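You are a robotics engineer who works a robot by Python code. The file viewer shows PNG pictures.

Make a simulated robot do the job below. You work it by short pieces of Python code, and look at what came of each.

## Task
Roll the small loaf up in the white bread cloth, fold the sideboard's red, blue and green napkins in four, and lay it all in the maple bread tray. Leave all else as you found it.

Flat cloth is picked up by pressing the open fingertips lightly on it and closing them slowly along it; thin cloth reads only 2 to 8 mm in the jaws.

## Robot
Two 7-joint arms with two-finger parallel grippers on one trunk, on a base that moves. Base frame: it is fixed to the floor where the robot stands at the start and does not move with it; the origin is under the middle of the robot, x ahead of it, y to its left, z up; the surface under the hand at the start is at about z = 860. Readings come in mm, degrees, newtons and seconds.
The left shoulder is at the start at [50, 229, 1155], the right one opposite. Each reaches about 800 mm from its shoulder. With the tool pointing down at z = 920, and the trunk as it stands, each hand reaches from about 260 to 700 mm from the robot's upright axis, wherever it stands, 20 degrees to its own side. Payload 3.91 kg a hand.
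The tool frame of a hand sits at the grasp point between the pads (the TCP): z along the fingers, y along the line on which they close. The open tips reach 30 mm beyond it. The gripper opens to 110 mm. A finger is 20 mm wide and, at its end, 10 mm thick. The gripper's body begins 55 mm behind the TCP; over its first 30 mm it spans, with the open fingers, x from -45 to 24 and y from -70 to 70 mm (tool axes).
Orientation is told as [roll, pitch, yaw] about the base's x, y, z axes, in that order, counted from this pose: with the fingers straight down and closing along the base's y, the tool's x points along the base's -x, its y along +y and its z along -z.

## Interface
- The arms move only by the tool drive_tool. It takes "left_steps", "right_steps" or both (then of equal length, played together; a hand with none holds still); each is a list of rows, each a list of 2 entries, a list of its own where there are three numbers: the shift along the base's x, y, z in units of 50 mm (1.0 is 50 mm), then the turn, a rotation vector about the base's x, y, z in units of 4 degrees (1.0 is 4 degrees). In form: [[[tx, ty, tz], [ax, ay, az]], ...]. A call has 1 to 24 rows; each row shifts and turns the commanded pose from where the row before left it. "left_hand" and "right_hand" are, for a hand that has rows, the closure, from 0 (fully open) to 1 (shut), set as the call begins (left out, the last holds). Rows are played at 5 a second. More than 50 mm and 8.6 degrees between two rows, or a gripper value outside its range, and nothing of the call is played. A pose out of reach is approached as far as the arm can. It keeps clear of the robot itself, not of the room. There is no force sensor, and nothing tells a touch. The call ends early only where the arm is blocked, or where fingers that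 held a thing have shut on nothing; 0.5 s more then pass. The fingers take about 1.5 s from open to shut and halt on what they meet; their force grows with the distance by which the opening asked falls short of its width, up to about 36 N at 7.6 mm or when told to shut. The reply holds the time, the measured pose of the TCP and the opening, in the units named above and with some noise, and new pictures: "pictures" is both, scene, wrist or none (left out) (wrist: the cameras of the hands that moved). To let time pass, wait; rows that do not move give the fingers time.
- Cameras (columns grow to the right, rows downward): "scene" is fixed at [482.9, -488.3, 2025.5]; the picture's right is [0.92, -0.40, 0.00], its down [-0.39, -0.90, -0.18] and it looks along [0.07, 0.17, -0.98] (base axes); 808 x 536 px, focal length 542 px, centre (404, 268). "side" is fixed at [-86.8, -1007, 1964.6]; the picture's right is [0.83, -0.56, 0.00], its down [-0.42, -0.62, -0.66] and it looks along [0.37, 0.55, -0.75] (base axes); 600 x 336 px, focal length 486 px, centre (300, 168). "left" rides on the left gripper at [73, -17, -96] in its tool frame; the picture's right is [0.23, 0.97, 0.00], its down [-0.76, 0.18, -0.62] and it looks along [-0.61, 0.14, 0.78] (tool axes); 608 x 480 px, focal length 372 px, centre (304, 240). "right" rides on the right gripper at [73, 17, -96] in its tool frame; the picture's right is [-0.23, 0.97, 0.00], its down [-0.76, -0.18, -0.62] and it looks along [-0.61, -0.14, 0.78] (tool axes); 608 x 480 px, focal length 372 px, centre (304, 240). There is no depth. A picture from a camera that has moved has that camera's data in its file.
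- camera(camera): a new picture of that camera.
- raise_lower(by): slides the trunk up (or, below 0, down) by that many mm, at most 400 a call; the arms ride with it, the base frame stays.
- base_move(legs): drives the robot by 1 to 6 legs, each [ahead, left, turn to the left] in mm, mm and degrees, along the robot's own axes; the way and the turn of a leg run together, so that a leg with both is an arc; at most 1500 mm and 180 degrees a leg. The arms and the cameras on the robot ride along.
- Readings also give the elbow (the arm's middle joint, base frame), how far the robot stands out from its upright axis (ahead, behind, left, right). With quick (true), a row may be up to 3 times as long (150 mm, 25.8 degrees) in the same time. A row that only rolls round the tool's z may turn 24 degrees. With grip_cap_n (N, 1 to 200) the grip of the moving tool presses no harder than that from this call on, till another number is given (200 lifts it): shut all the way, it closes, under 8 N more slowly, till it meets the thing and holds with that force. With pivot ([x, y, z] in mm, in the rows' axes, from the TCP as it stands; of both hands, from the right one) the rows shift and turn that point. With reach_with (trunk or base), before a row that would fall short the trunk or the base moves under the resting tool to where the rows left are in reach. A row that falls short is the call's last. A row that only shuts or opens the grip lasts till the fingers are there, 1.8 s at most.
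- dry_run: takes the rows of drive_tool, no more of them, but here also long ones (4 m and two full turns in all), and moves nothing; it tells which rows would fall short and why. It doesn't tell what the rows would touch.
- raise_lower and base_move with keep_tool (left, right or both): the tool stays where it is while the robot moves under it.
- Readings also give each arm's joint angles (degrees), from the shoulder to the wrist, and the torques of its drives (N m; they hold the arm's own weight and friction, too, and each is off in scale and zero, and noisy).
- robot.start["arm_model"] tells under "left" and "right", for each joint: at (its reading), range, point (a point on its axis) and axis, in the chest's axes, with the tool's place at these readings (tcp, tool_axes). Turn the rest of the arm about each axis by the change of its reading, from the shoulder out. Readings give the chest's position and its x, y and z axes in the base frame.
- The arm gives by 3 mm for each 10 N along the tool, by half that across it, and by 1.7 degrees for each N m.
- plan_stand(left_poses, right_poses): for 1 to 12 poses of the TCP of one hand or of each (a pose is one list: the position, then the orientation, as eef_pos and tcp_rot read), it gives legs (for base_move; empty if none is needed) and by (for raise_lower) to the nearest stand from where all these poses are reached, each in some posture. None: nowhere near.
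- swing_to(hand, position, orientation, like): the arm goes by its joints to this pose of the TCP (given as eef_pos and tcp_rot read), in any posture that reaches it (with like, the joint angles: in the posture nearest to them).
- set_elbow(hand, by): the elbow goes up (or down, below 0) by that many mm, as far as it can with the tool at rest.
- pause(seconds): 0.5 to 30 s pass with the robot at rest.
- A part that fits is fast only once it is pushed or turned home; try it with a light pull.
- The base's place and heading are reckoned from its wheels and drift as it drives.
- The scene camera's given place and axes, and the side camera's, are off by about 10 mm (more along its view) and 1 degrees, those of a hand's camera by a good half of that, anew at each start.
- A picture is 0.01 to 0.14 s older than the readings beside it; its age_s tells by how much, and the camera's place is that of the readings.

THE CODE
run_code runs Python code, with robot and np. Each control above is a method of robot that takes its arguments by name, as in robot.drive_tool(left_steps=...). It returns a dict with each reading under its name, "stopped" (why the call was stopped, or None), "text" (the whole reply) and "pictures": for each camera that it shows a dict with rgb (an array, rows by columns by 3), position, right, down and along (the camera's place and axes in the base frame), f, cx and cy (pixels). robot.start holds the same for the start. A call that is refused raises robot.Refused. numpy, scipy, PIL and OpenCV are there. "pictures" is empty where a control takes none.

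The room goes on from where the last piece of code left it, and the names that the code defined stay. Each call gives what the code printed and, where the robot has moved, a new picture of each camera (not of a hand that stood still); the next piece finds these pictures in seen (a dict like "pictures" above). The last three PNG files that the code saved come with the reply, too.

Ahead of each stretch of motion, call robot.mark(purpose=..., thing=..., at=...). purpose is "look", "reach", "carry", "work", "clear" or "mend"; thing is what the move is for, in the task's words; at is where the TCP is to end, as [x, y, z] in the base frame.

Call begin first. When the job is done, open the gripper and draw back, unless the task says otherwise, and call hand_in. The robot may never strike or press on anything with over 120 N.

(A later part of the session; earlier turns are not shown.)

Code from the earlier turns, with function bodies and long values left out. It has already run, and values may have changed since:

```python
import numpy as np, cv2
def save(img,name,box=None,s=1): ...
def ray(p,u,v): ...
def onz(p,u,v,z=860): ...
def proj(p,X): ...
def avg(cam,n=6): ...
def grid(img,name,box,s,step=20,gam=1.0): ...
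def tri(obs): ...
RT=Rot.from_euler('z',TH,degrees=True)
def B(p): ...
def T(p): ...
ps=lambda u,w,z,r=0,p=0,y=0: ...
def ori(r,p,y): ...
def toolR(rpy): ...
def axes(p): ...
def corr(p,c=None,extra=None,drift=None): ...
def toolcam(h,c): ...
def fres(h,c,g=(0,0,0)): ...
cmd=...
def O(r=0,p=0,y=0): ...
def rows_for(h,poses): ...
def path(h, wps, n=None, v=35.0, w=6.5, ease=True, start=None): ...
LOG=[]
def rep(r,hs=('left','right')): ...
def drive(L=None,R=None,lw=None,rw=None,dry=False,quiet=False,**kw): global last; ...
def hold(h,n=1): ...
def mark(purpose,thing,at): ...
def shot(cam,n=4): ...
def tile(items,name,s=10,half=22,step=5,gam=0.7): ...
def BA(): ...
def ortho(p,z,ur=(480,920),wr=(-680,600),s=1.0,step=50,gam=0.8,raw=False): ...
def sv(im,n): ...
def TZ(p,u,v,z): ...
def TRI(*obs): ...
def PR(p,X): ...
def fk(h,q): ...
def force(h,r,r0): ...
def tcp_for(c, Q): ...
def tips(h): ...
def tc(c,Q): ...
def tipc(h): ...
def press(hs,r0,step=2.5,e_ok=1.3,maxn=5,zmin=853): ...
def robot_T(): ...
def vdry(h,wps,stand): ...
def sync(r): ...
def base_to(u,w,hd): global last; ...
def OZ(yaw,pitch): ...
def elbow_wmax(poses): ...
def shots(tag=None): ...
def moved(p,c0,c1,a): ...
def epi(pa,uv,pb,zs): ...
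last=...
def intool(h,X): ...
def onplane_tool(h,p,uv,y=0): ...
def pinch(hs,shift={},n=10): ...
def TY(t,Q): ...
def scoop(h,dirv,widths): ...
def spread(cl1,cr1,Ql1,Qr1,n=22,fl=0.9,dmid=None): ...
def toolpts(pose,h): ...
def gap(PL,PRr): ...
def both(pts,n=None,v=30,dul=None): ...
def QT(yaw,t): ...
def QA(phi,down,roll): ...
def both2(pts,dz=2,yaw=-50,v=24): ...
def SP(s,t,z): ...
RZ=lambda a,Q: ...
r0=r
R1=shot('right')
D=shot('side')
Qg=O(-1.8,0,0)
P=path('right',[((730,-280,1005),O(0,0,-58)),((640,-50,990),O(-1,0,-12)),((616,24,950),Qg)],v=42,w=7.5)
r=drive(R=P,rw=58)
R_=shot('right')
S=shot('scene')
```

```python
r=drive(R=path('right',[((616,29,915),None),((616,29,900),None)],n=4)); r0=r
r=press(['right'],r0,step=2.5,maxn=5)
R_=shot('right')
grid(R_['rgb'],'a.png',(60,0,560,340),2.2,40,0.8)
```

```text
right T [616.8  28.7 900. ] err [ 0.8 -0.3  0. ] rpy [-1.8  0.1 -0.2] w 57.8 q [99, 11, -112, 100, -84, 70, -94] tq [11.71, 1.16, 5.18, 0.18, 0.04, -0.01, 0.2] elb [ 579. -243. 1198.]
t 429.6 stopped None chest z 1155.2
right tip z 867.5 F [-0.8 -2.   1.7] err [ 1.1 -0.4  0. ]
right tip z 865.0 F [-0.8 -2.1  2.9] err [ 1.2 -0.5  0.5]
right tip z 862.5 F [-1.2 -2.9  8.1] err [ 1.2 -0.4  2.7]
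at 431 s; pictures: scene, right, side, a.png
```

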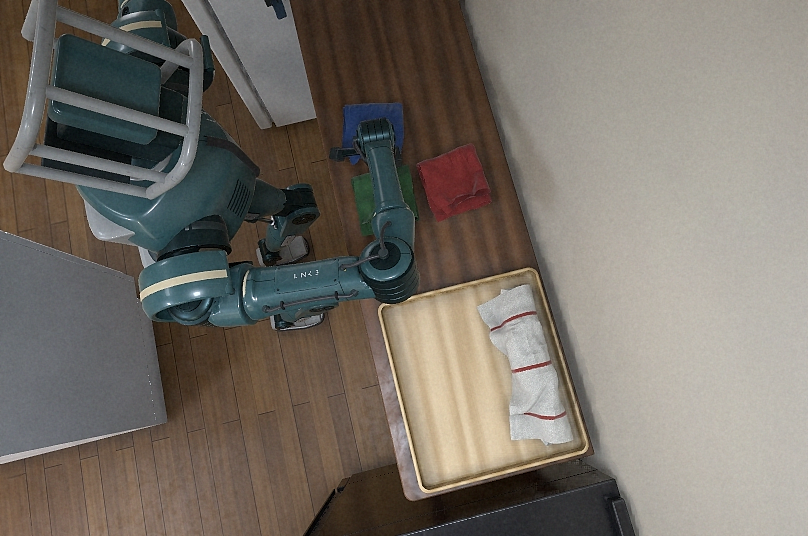

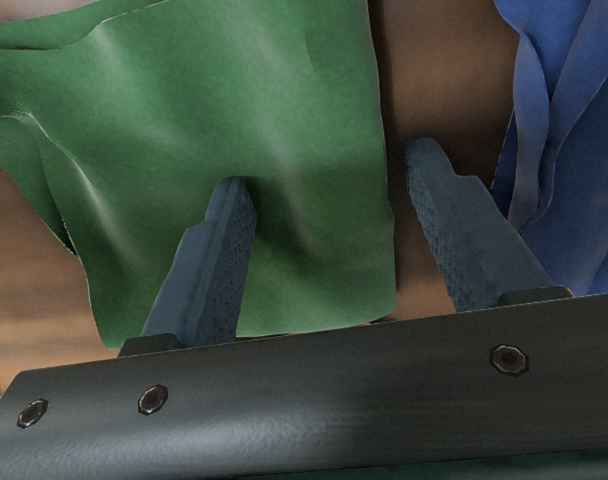

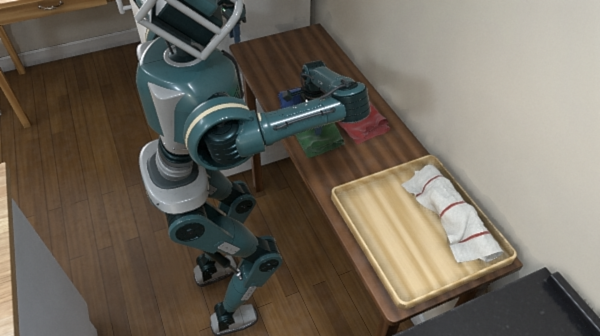

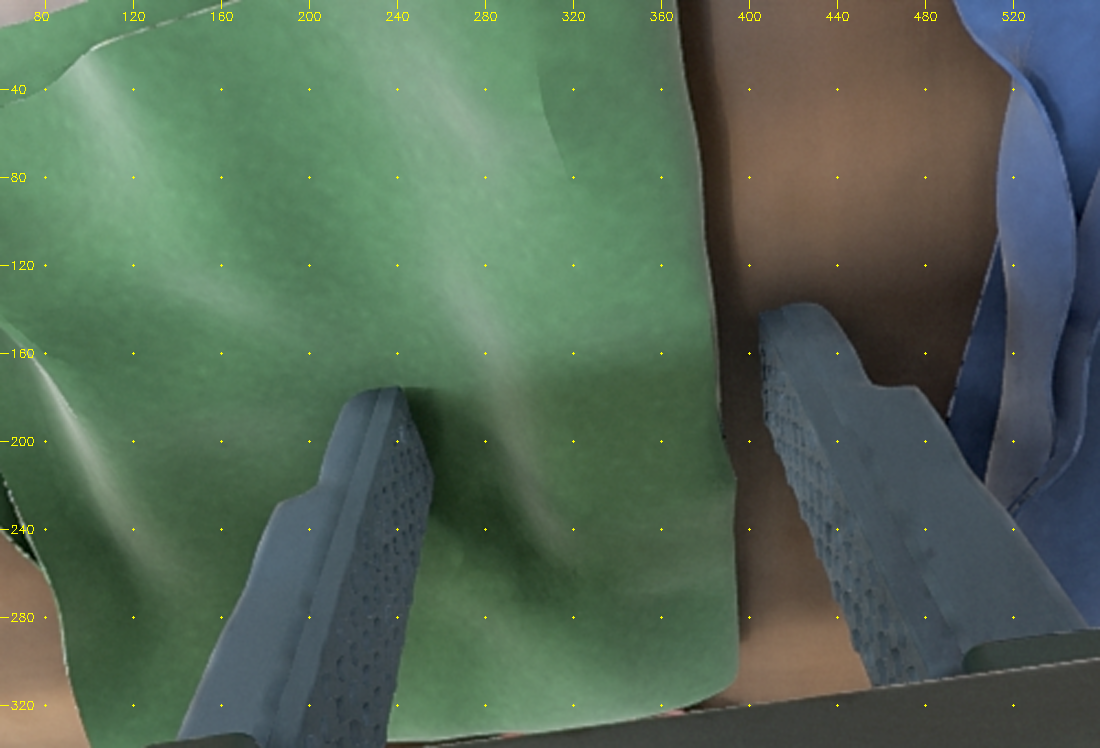

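```python
cmd['right'][0]=cmd['right'][0].copy()
def scoop2(h,dirv,widths,dz=0.,pics=None):
    w0=last[h+'_gripper_width']; p0=cmd[h][0].copy()+[0,0,dz]; K='L' if h=='left' else 'R'; W='lw' if h=='left' else 'rw'
    for w in widths:
        r=drive(**{K:path(h,[(p0+np.array(dirv)*(w0-max(w,4))/2,None)],n=1),W:w},grip_cap_n=200,quiet=True)
        print(w,r[h+'_gripper_width'],(T(r[h+'_eef_pos'])-cmd[h][0]).round(1),force(h,r,r0).round(1),r['stopped'])
        if pics is not None: pics.append(shot(h,1)['rgb'][:340,60:560])
    return r
pics=[]
r=scoop2('right',(0,-1,0),[46,34,22],dz=0.5,pics=pics)
sv(np.hstack(pics),'a.png')
```

```text
46 46.1 [0.9 0.7 2.2] [ 0.1 -0.3  4.2] None
34 33.6 [0.8 0.6 2.4] [-0.2 -0.8  5.8] None
22 21.6 [0.9 0.4 2.9] [ 0.1 -2.4  7.9] None
at 433 s; pictures: scene, right, side, a.png
```

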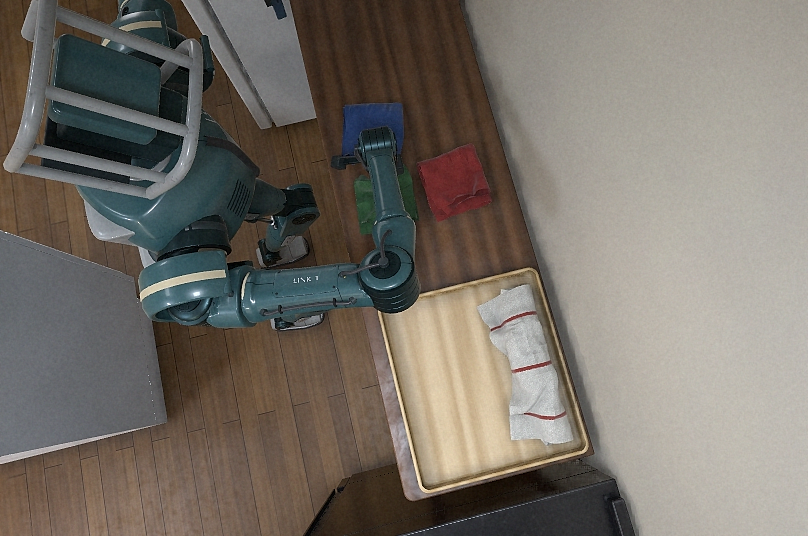

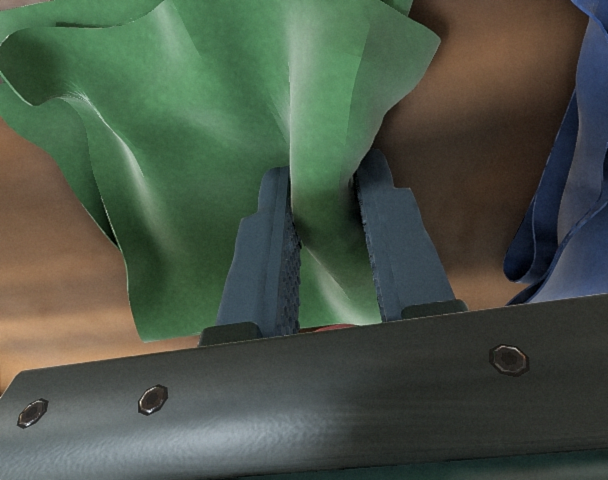

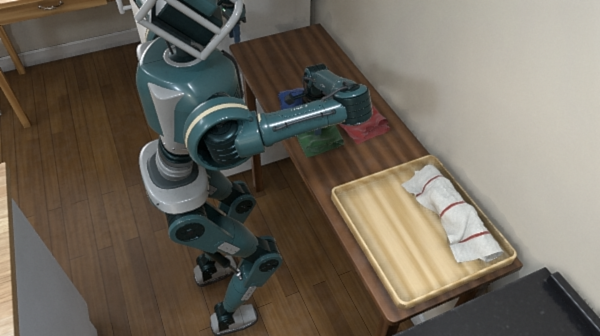

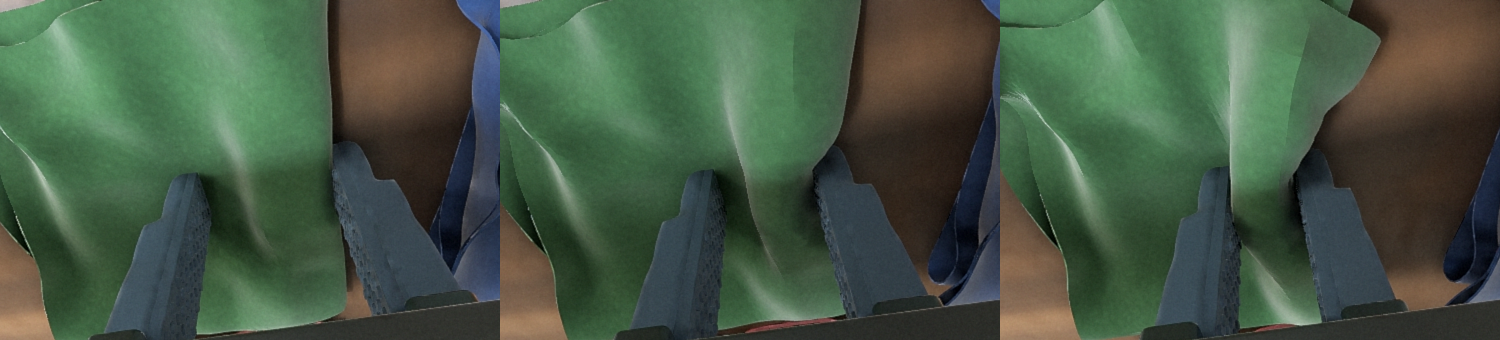

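```python
pics=[]
r=scoop2('right',(0,-1,0),[13,0],dz=0.7,pics=pics)
sv(np.hstack(pics),'a.png'); rep(r,['right'])
```

```text
13 12.5 [0.8 0.8 2.4] [0.2 1.8 4.2] None
0 7.9 [0.7 1.  2.4] [-0.2  1.2  4.5] None
right T [616.7   3.1 896.1] err [0.7 1.  2.4] rpy [-1.4 -0.3  0.1] w 7.9 q [100, 15, -114, 104, -85, 68, -94] tq [10.25, 1.27, 3.47, 0.17, 0.06, 0.29, 0.18] elb [ 575. -266. 1202.]
t 434.6 stopped None chest z 1155.1
at 435 s; pictures: scene, right, side, a.png
```

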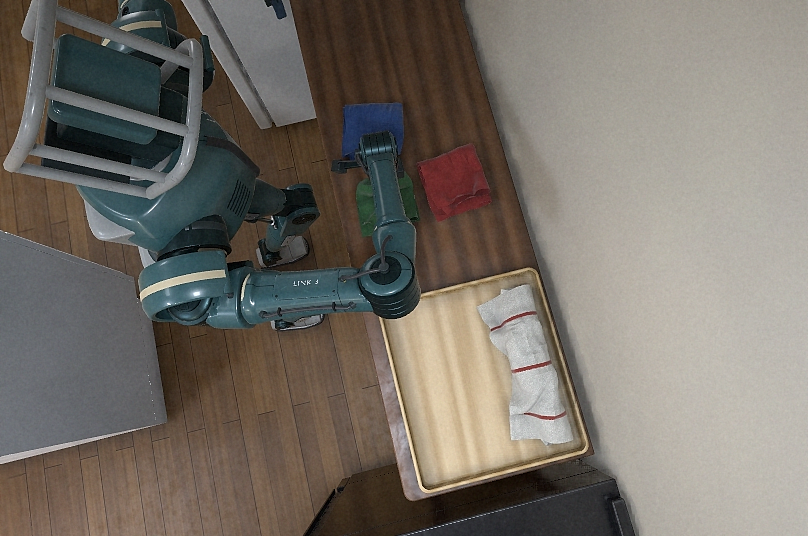

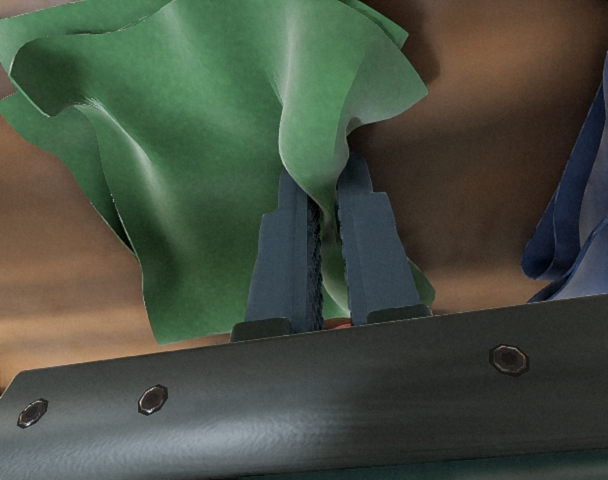

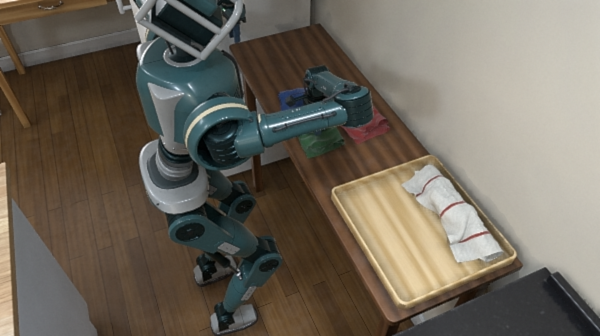

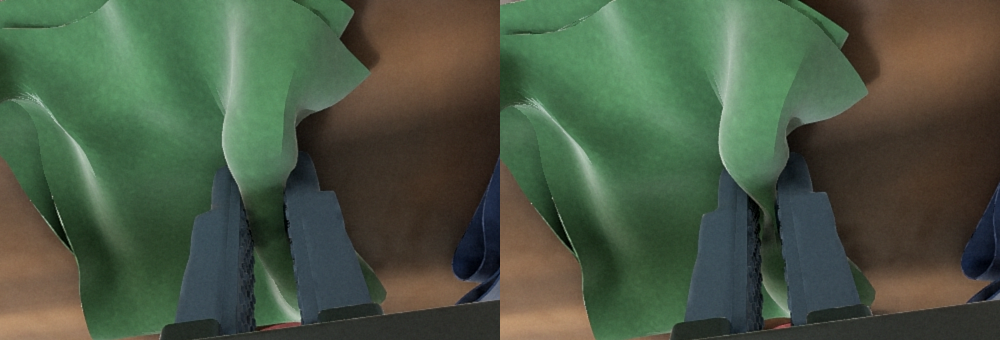

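```python
mark('carry','green napkin',(690,-552,903))
r=drive(R=path('right',[((616,0,915),None),((616,-12,960),O(0,0,0))],n=7))
R_=shot('right'); D=shot('side'); S=shot('scene'); L=shot('left')
grid(D['rgb'],'a.png',(260,70,400,180),7,20,0.8)
grid(S['rgb'],'b.png',(320,110,460,250),6,20,0.7)
```

```text
right T [616.7 -12.1 959.9] err [ 0.7 -0.1 -0.1] rpy [-0.2 -0.2 -0. ] w 7.7 q [106, 20, -109, 108, -79, 73, -97] tq [11.6, 0.16, 5.57, -0.77, 0.19, 0.11, 0.13] elb [ 561. -295. 1233.]
t 436.4 stopped None chest z 1155.1
at 436 s; pictures: scene, right, side, a.png, b.png
```

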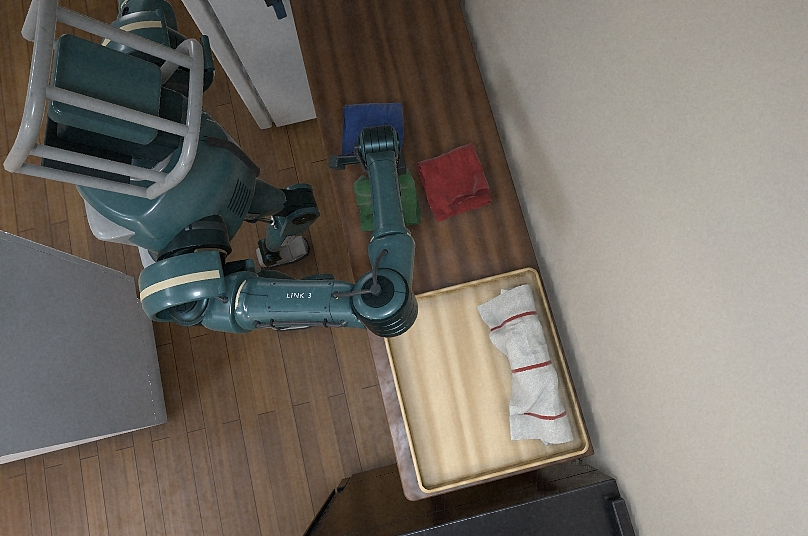

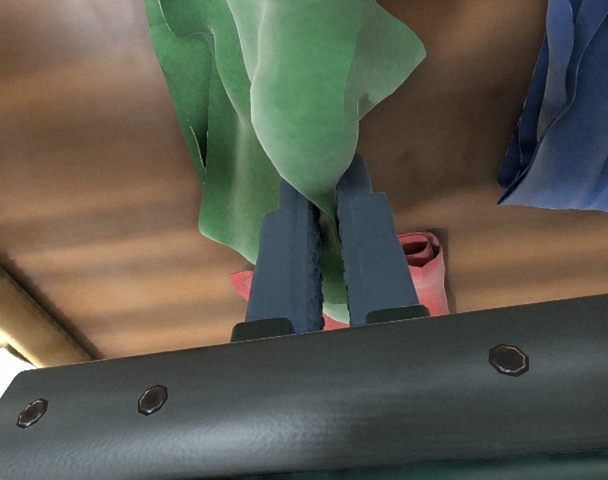

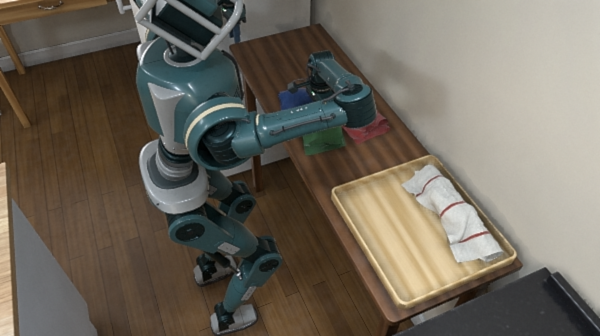

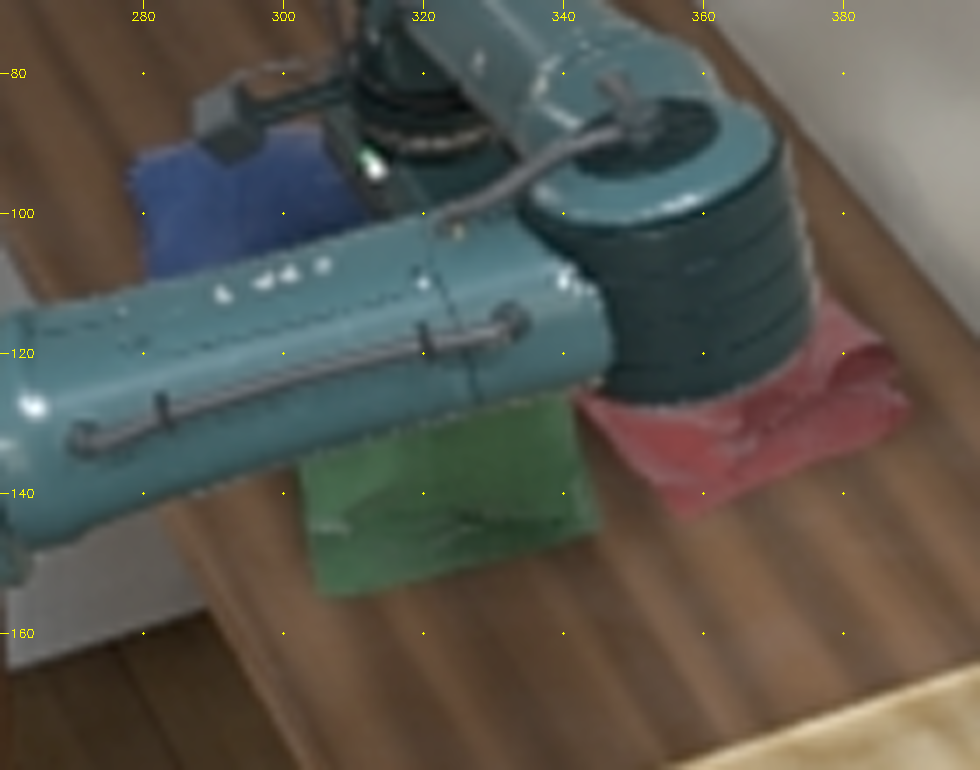

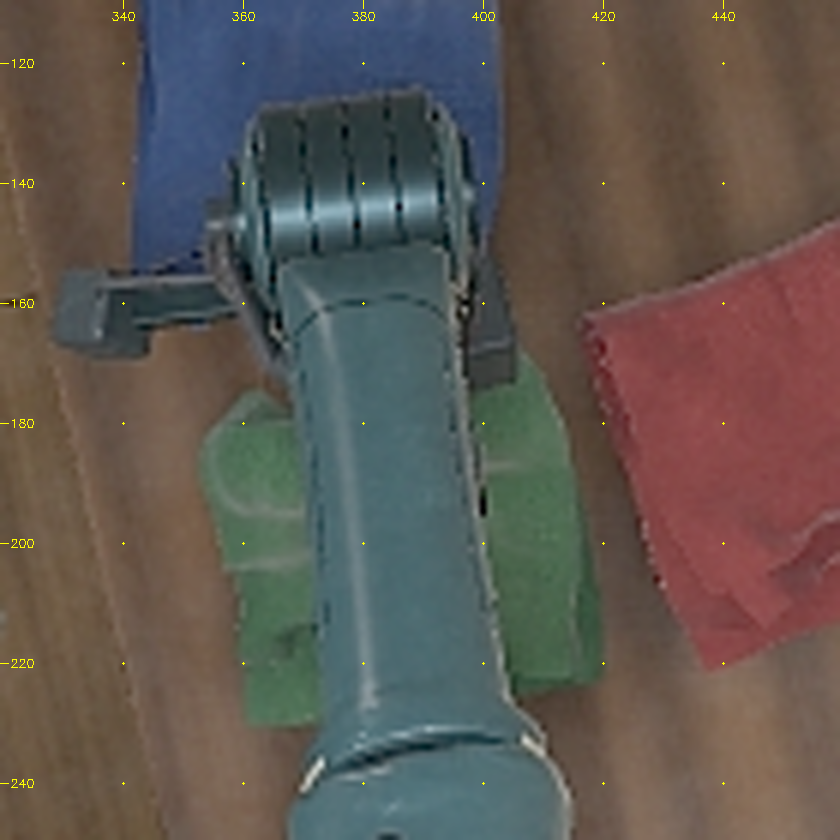

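```python
Qm=O(0,0,-90)
P=path('right',[((616,-45,1020),O(0,0,-2)),((615,-200,1045),O(0,0,-35)),((600,-450,1040),O(0,0,-80)),((592,-550,1015),Qm)],v=32,w=6.5)
print(len(P),drive(R=P,dry=True))
r=drive(R=P)
R_=shot('right'); D=shot('side'); S=shot('scene')
grid(D['rgb'],'a.png',(310,160,520,320),5,20,0.8)
grid(S['rgb'],'b.png',(360,330,560,520),5,20,0.7)
```

```text
23 every row is in reach
right T [ 592.8 -550.9 1014.4] err [ 0.8 -0.9 -0.6] rpy [  0.    0.1 -90.1] w 6.7 q [120, 89, -112, 86, -90, 99, -93] tq [5.41, -6.53, 5.73, 1.08, -0.01, -0.01, 0.22] elb [ 298. -514. 1160.]
t 441.4 stopped None chest z 1154.6
at 442 s; pictures: scene, right, side, a.png, b.png
```

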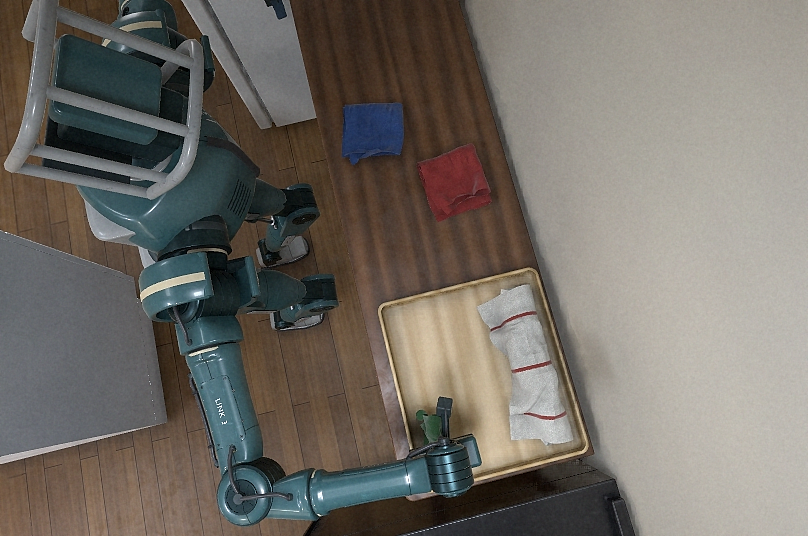

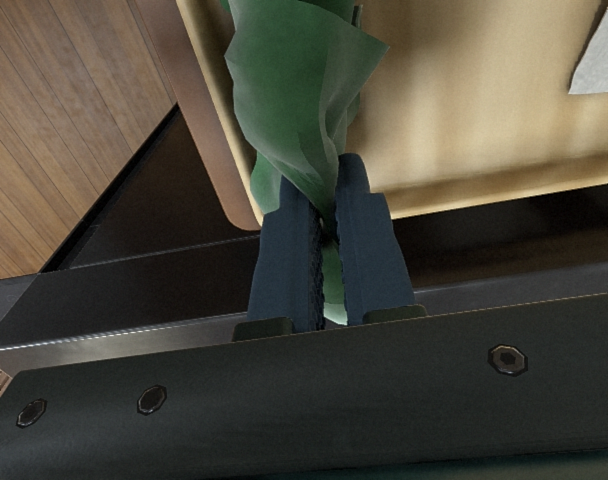

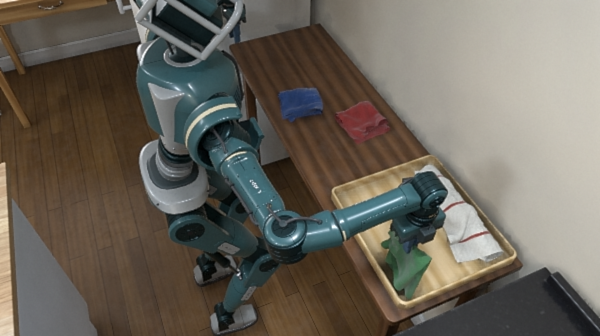

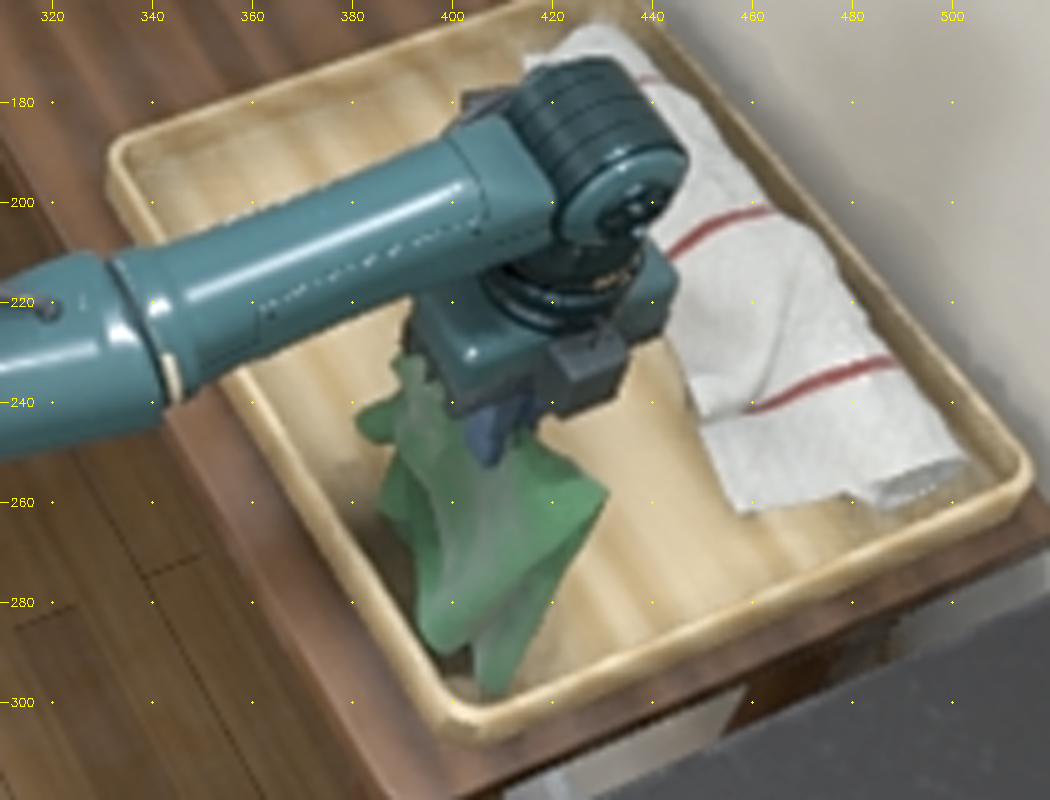

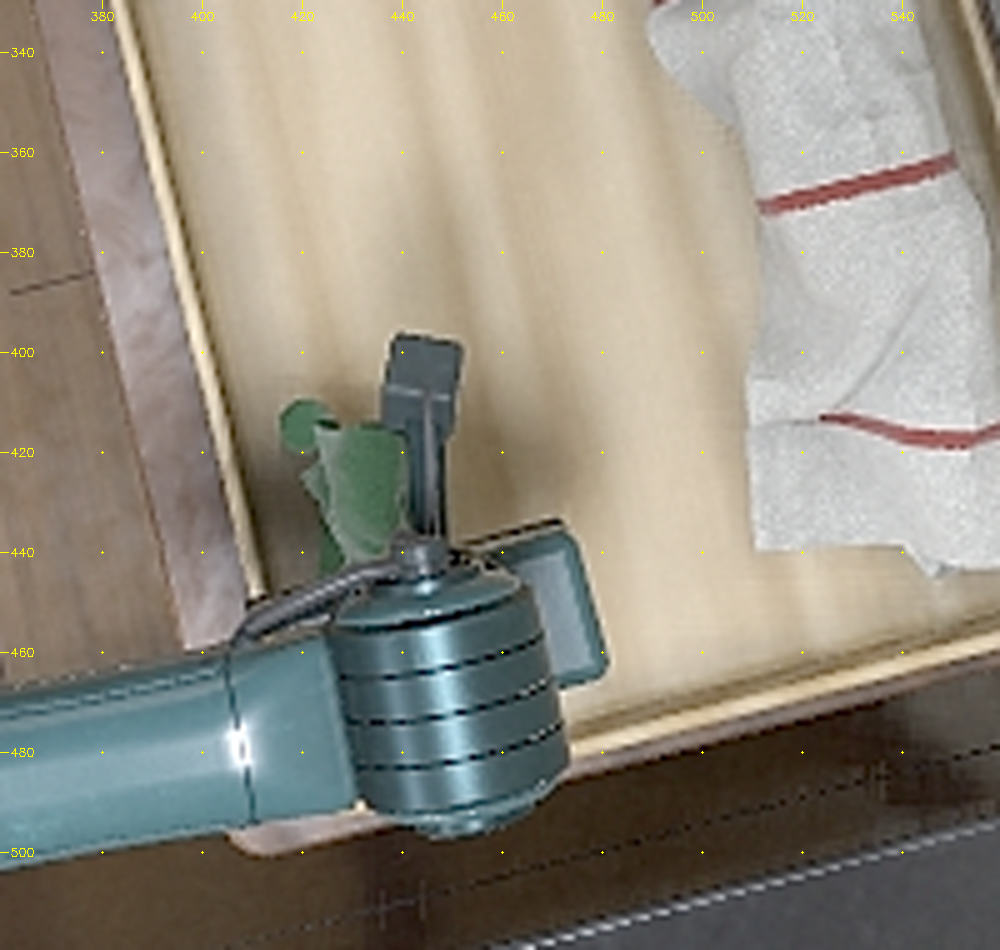

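```python
def TW(p,u,v,w):
    a=TZ(p,u,v,860); b=TZ(p,u,v,1000); t=(w-a[1])/(b[1]-a[1]); return (a+t*(b-a)).round(1)
for w in(-590,-605,-620): print(w,TW(D,409,299,w),TW(D,397,290,w),TW(D,431,258,w))
print('left loose top corner',TRI((S,(416,414)),(D,(381,243))),TRI((S,(420,425)),(D,(385,259))))
for z in (875,890,905): print(z,TZ(R_,358,8,z).round(),TZ(R_,253,195,z).round(),TZ(R_,360,100,z).round())
grid(R_['rgb'],'a.png',(160,0,460,260),3.6,20,0.6)
D=shot('side',8); grid(D['rgb'],'b.png',(370,220,450,310),11,10,0.8)
```

```text
-590 [ 613.2 -590.   784.4] [ 559.4 -590.   876. ] [ 632.2 -590.   978. ]
-605 [ 594.6 -605.   827.4] [ 542.8 -605.   915.6] [ 612.9 -605.  1013.9]
-620 [ 576.1 -620.   870.3] [ 526.2 -620.   955.2] [ 593.7 -620.  1049.8]
left loose top corner (array([ 567.7, -483.4,  928.6]), [array([-0., -0.]), array([0., 0.])]) (array([ 570.3, -509.5,  890.1]), [array([-0., -0.]), array([0., 0.])])
875 [ 621. -514.  875.] [ 532. -613.  875.] [ 616. -562.  875.]
890 [ 620. -512.  890.] [ 536. -604.  890.] [ 615. -557.  890.]
905 [ 618. -510.  905.] [ 541. -595.  905.] [ 614. -552.  905.]
at 442 s; pictures: a.png, b.png
```

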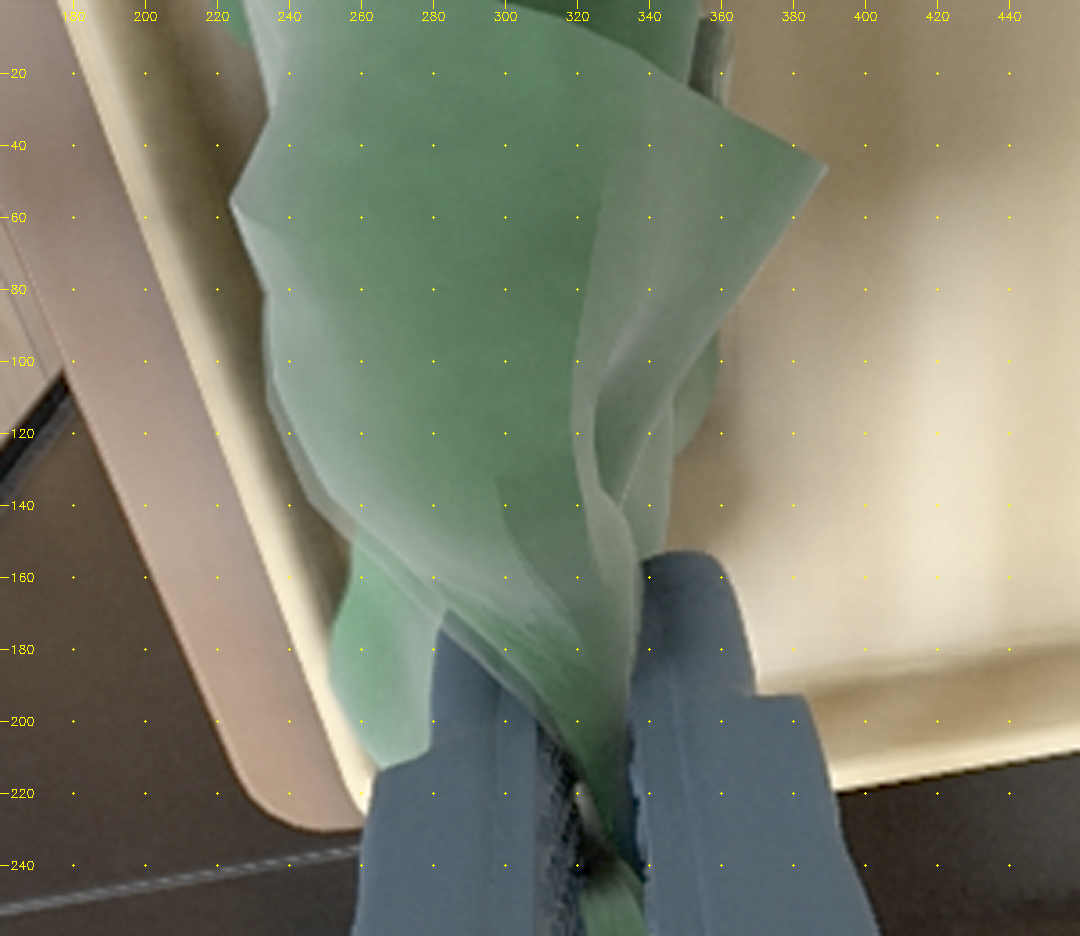

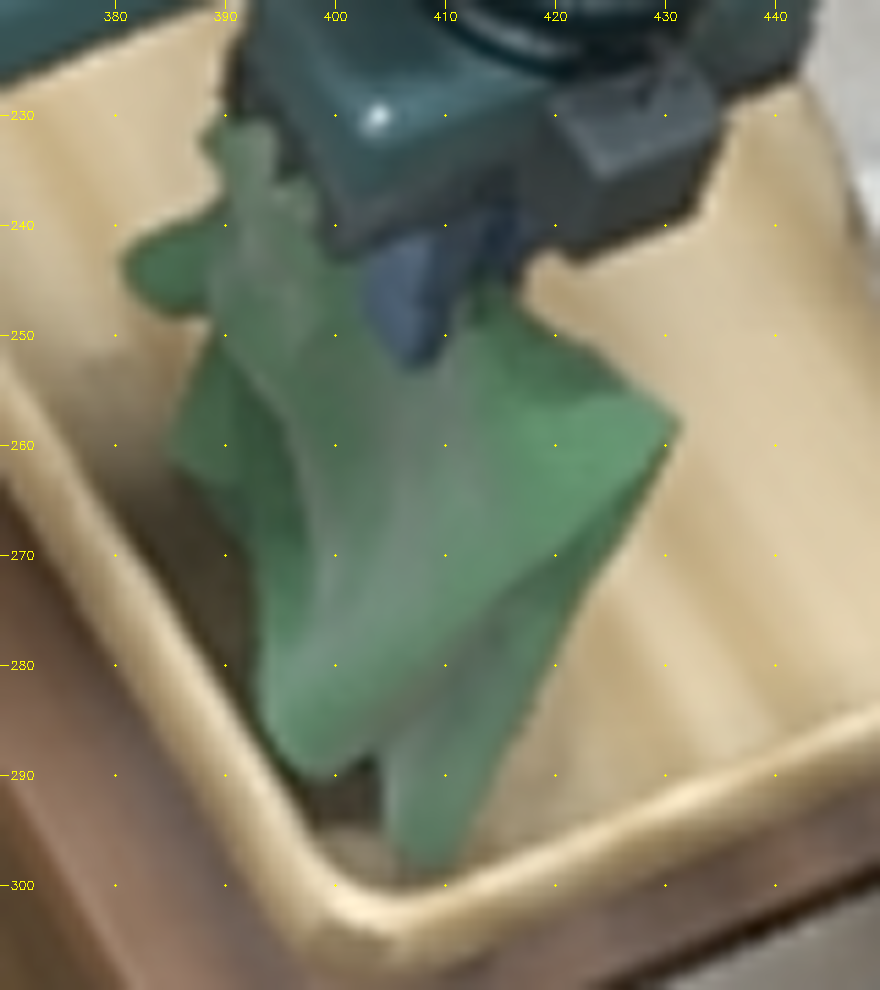

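```python
P=path('right',[tc((590,-549,974),TY(18,Qm)),tc((625,-549,957),TY(20,Qm)),tc((660,-549,931),TY(15,Qm)),tc((685,-549,900),TY(7,Qm)),tc((693,-549,882),Qm)],v=14,w=5)
print(len(P),drive(R=P,dry=True))
r=drive(R=P); r0=r
R_=shot('right'); D=shot('side'); S=shot('scene')
grid(D['rgb'],'a.png',(340,180,500,320),6.5,20,0.8)
sv(ortho(R_,875,(520,800),(-680,-440),3.5,20,0.7),'b.png')
```

```text
17 every row is in reach
right T [ 693.5 -549.   912.5] err [ 0.5 -0.   0.5] rpy [  0.   -0.2 -90.2] w 6.7 q [96, 68, -111, 61, -81, 78, -98] tq [9.63, -0.84, 4.64, -0.23, 0.09, 0.11, 0.2] elb [ 406. -486. 1162.]
t 445.6 stopped None chest z 1154.6
at 446 s; pictures: scene, right, side, a.png, b.png
```

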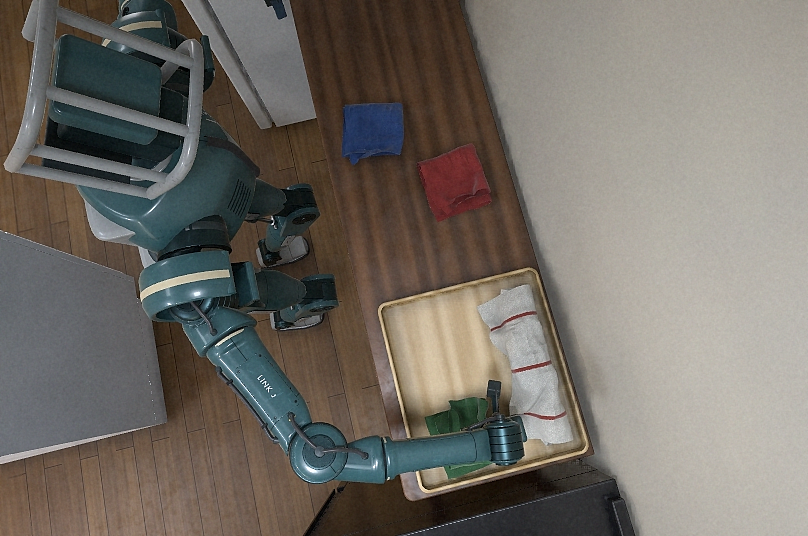

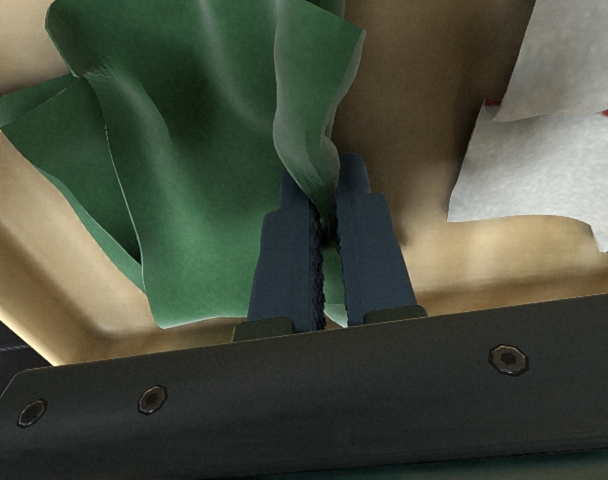

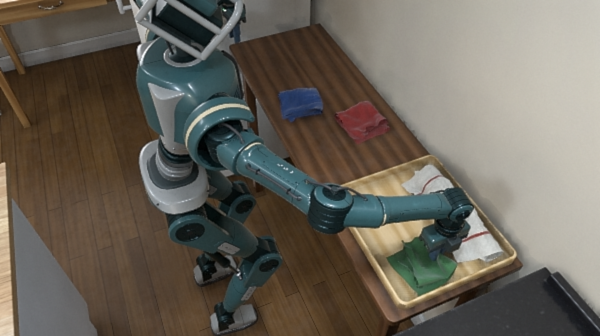

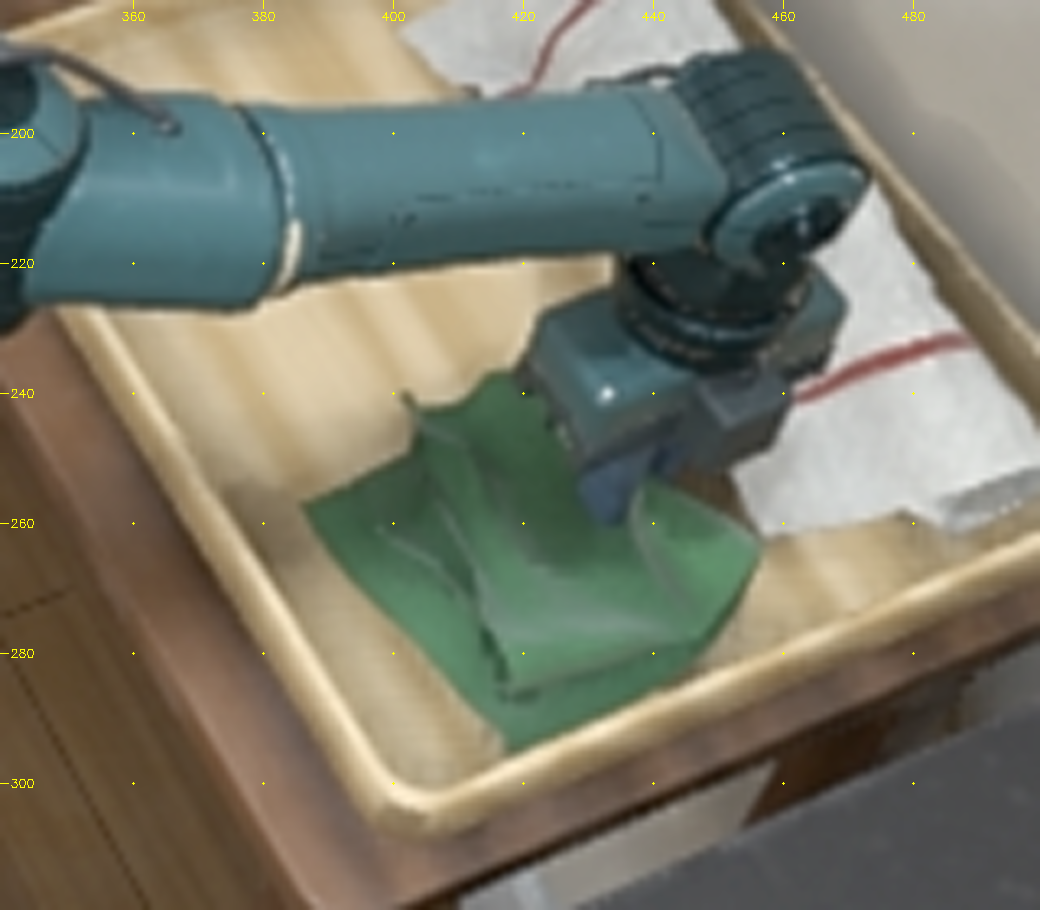

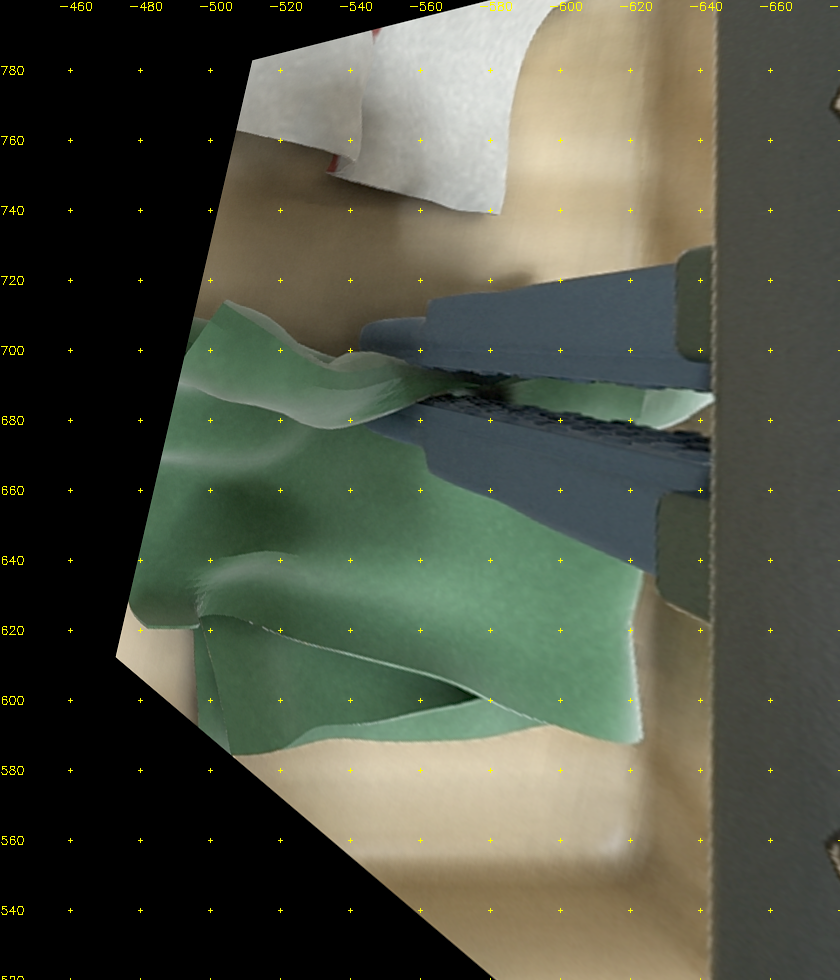

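```python
r=drive(R=path('right',[tc((693,-549,876),Qm)],n=2),quiet=True); r0=r
r=press(['right'],r0,step=2.0,e_ok=0.9,maxn=5,zmin=865)
R1=shot('right')
```

```text
right tip z 874.0 F [-0.2  0.1  2.2] err [ 1.3 -0.1  1. ]
at 447 s; pictures: scene, right, side
```

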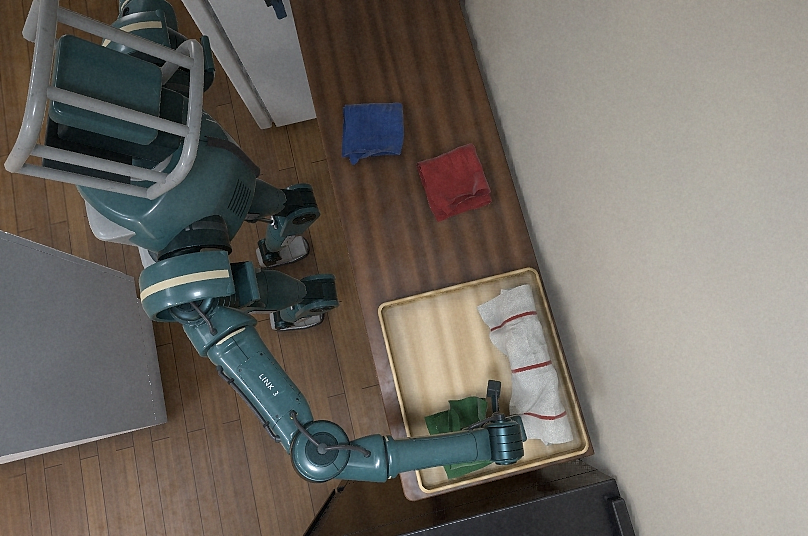

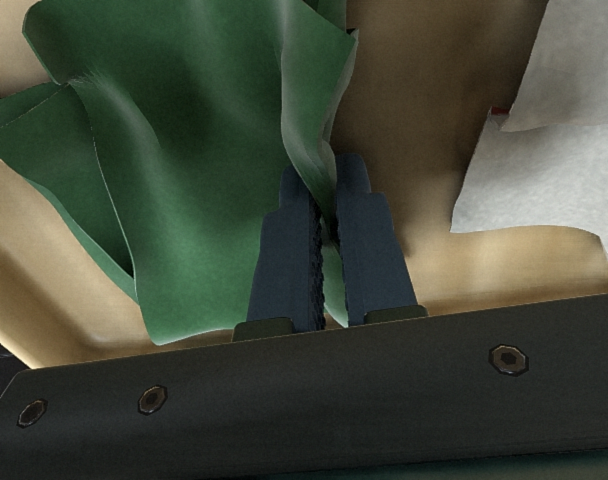

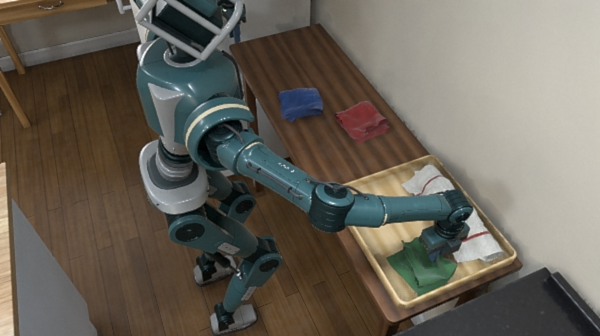

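```python
mark('clear','green napkin',(690,-549,960))
r=drive(R=hold('right',1),rw=44,grip_cap_n=200)
R_=shot('right'); D=shot('side')
grid(R_['rgb'],'a.png',(0,0,520,360),2,40,0.65)
grid(D['rgb'],'b.png',(340,180,500,320),6.5,20,0.8)
```

```text
right T [ 693.3 -549.   904.1] err [0.3 0.  0.1] rpy [ -0.1  -0.2 -90.2] w 43.9 q [97, 68, -114, 61, -79, 76, -98] tq [9.52, -1.48, 4.63, -0.6, 0.09, 0.05, 0.18] elb [ 407. -485. 1162.]
t 447.6 stopped None chest z 1153.5
at 448 s; pictures: scene, right, side, a.png, b.png
```

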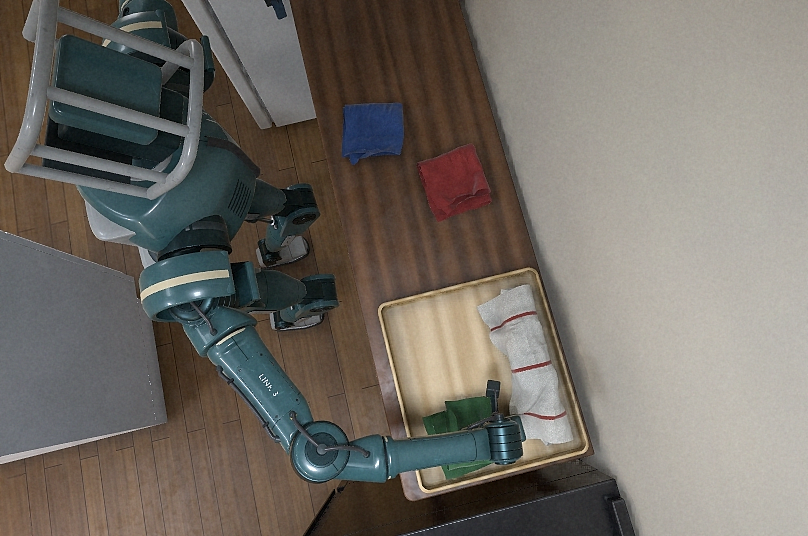

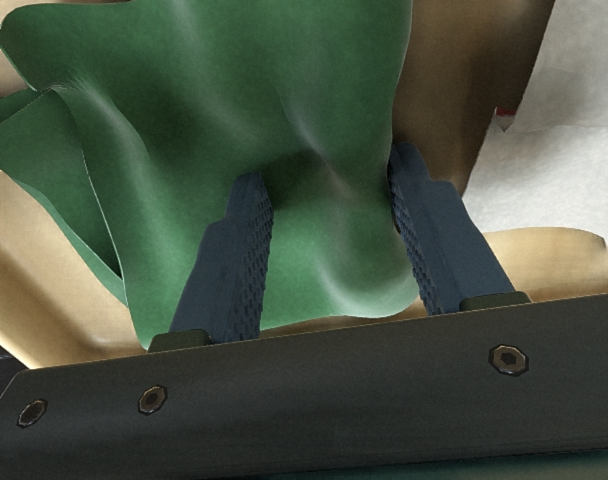

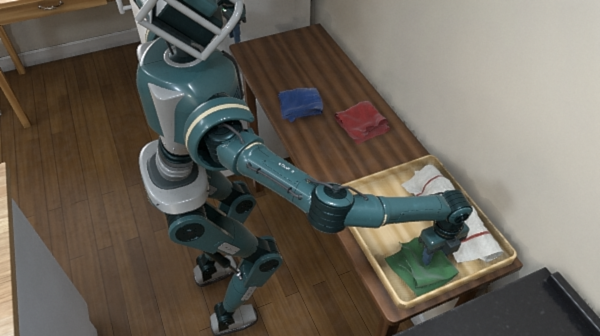

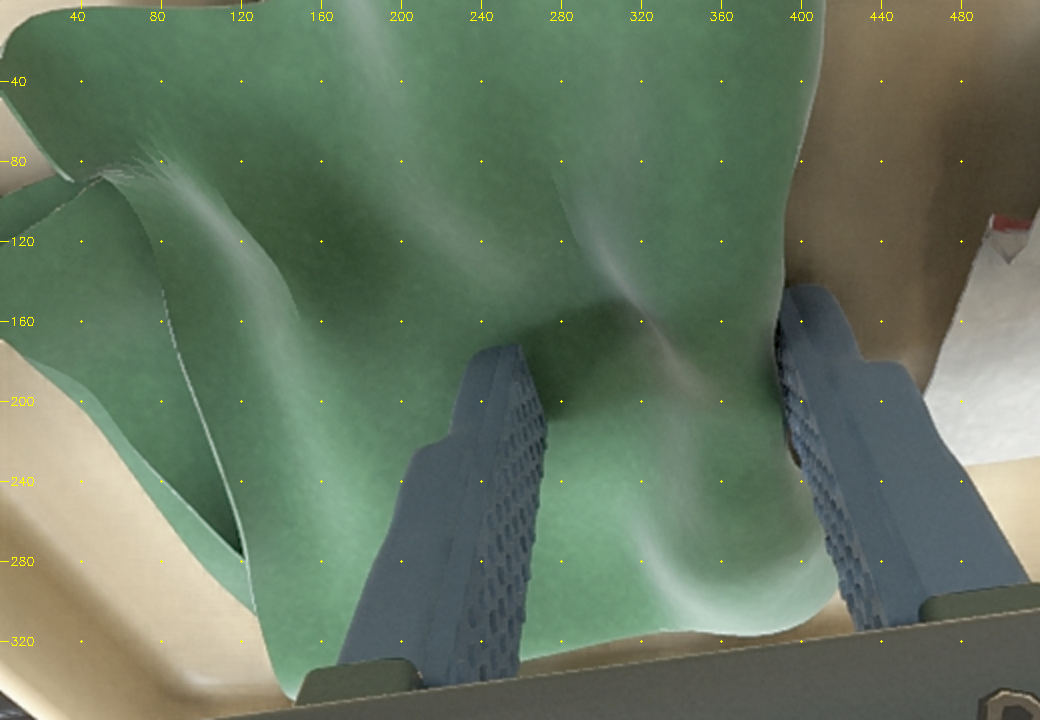

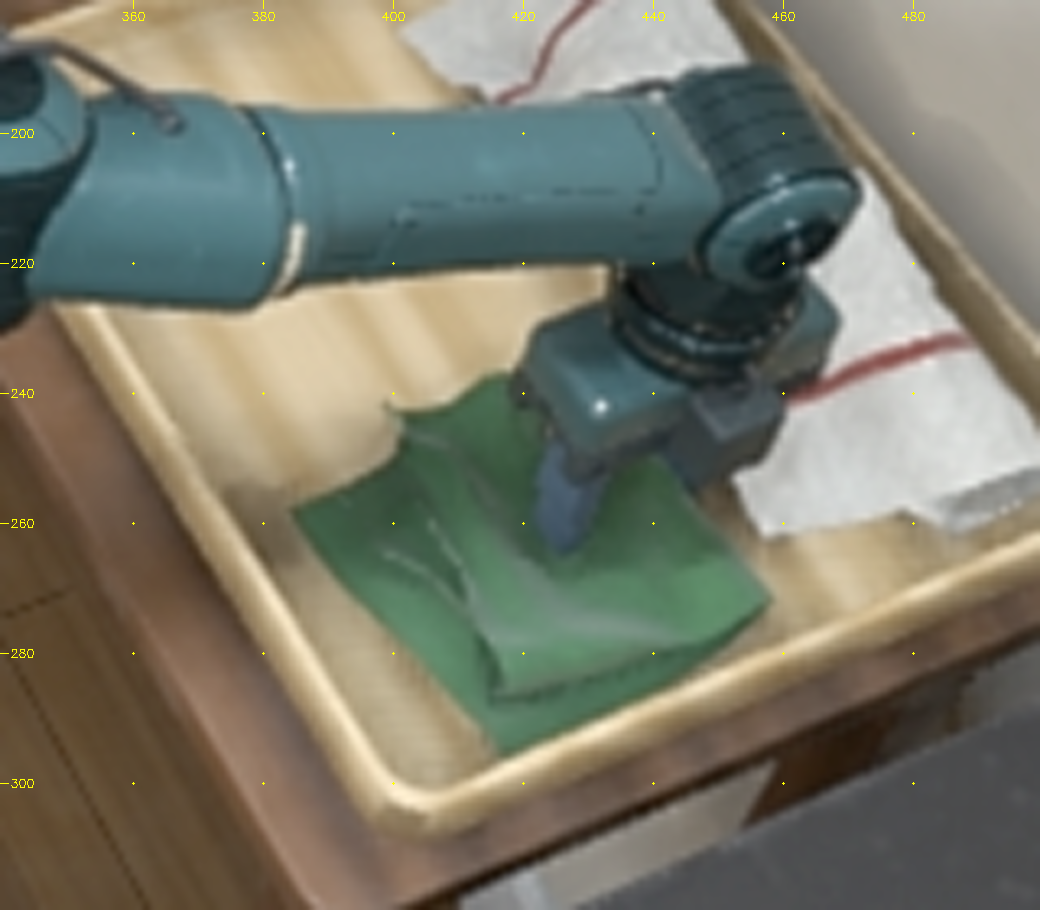

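```python
r=drive(R=path('right',[((693,-549,912),None),((680,-530,960),None),((665,-490,990),O(0,0,-85))],n=8),rw=58)
R_=shot('right'); D=shot('side'); S=shot('scene')
sv(ortho(R_,873,(540,760),(-650,-440),4,20,0.7),'a.png')
grid(D['rgb'],'b.png',(340,180,500,320),6.5,20,0.8)
sv(ortho(S,872,(500,950),(-680,260),1.4,50,1.0),'c.png')
```

```text
right T [ 665.3 -490.6  989.8] err [ 0.3 -0.6 -0.2] rpy [  0.2   0.2 -85.3] w 58.1 q [109, 76, -109, 82, -85, 90, -89] tq [7.65, -4.23, 5.8, -0.03, 0.18, 0.06, 0.17] elb [ 364. -501. 1178.]
t 449.7 stopped None chest z 1153.5
at 450 s; pictures: scene, right, side, a.png, b.png, c.png
```

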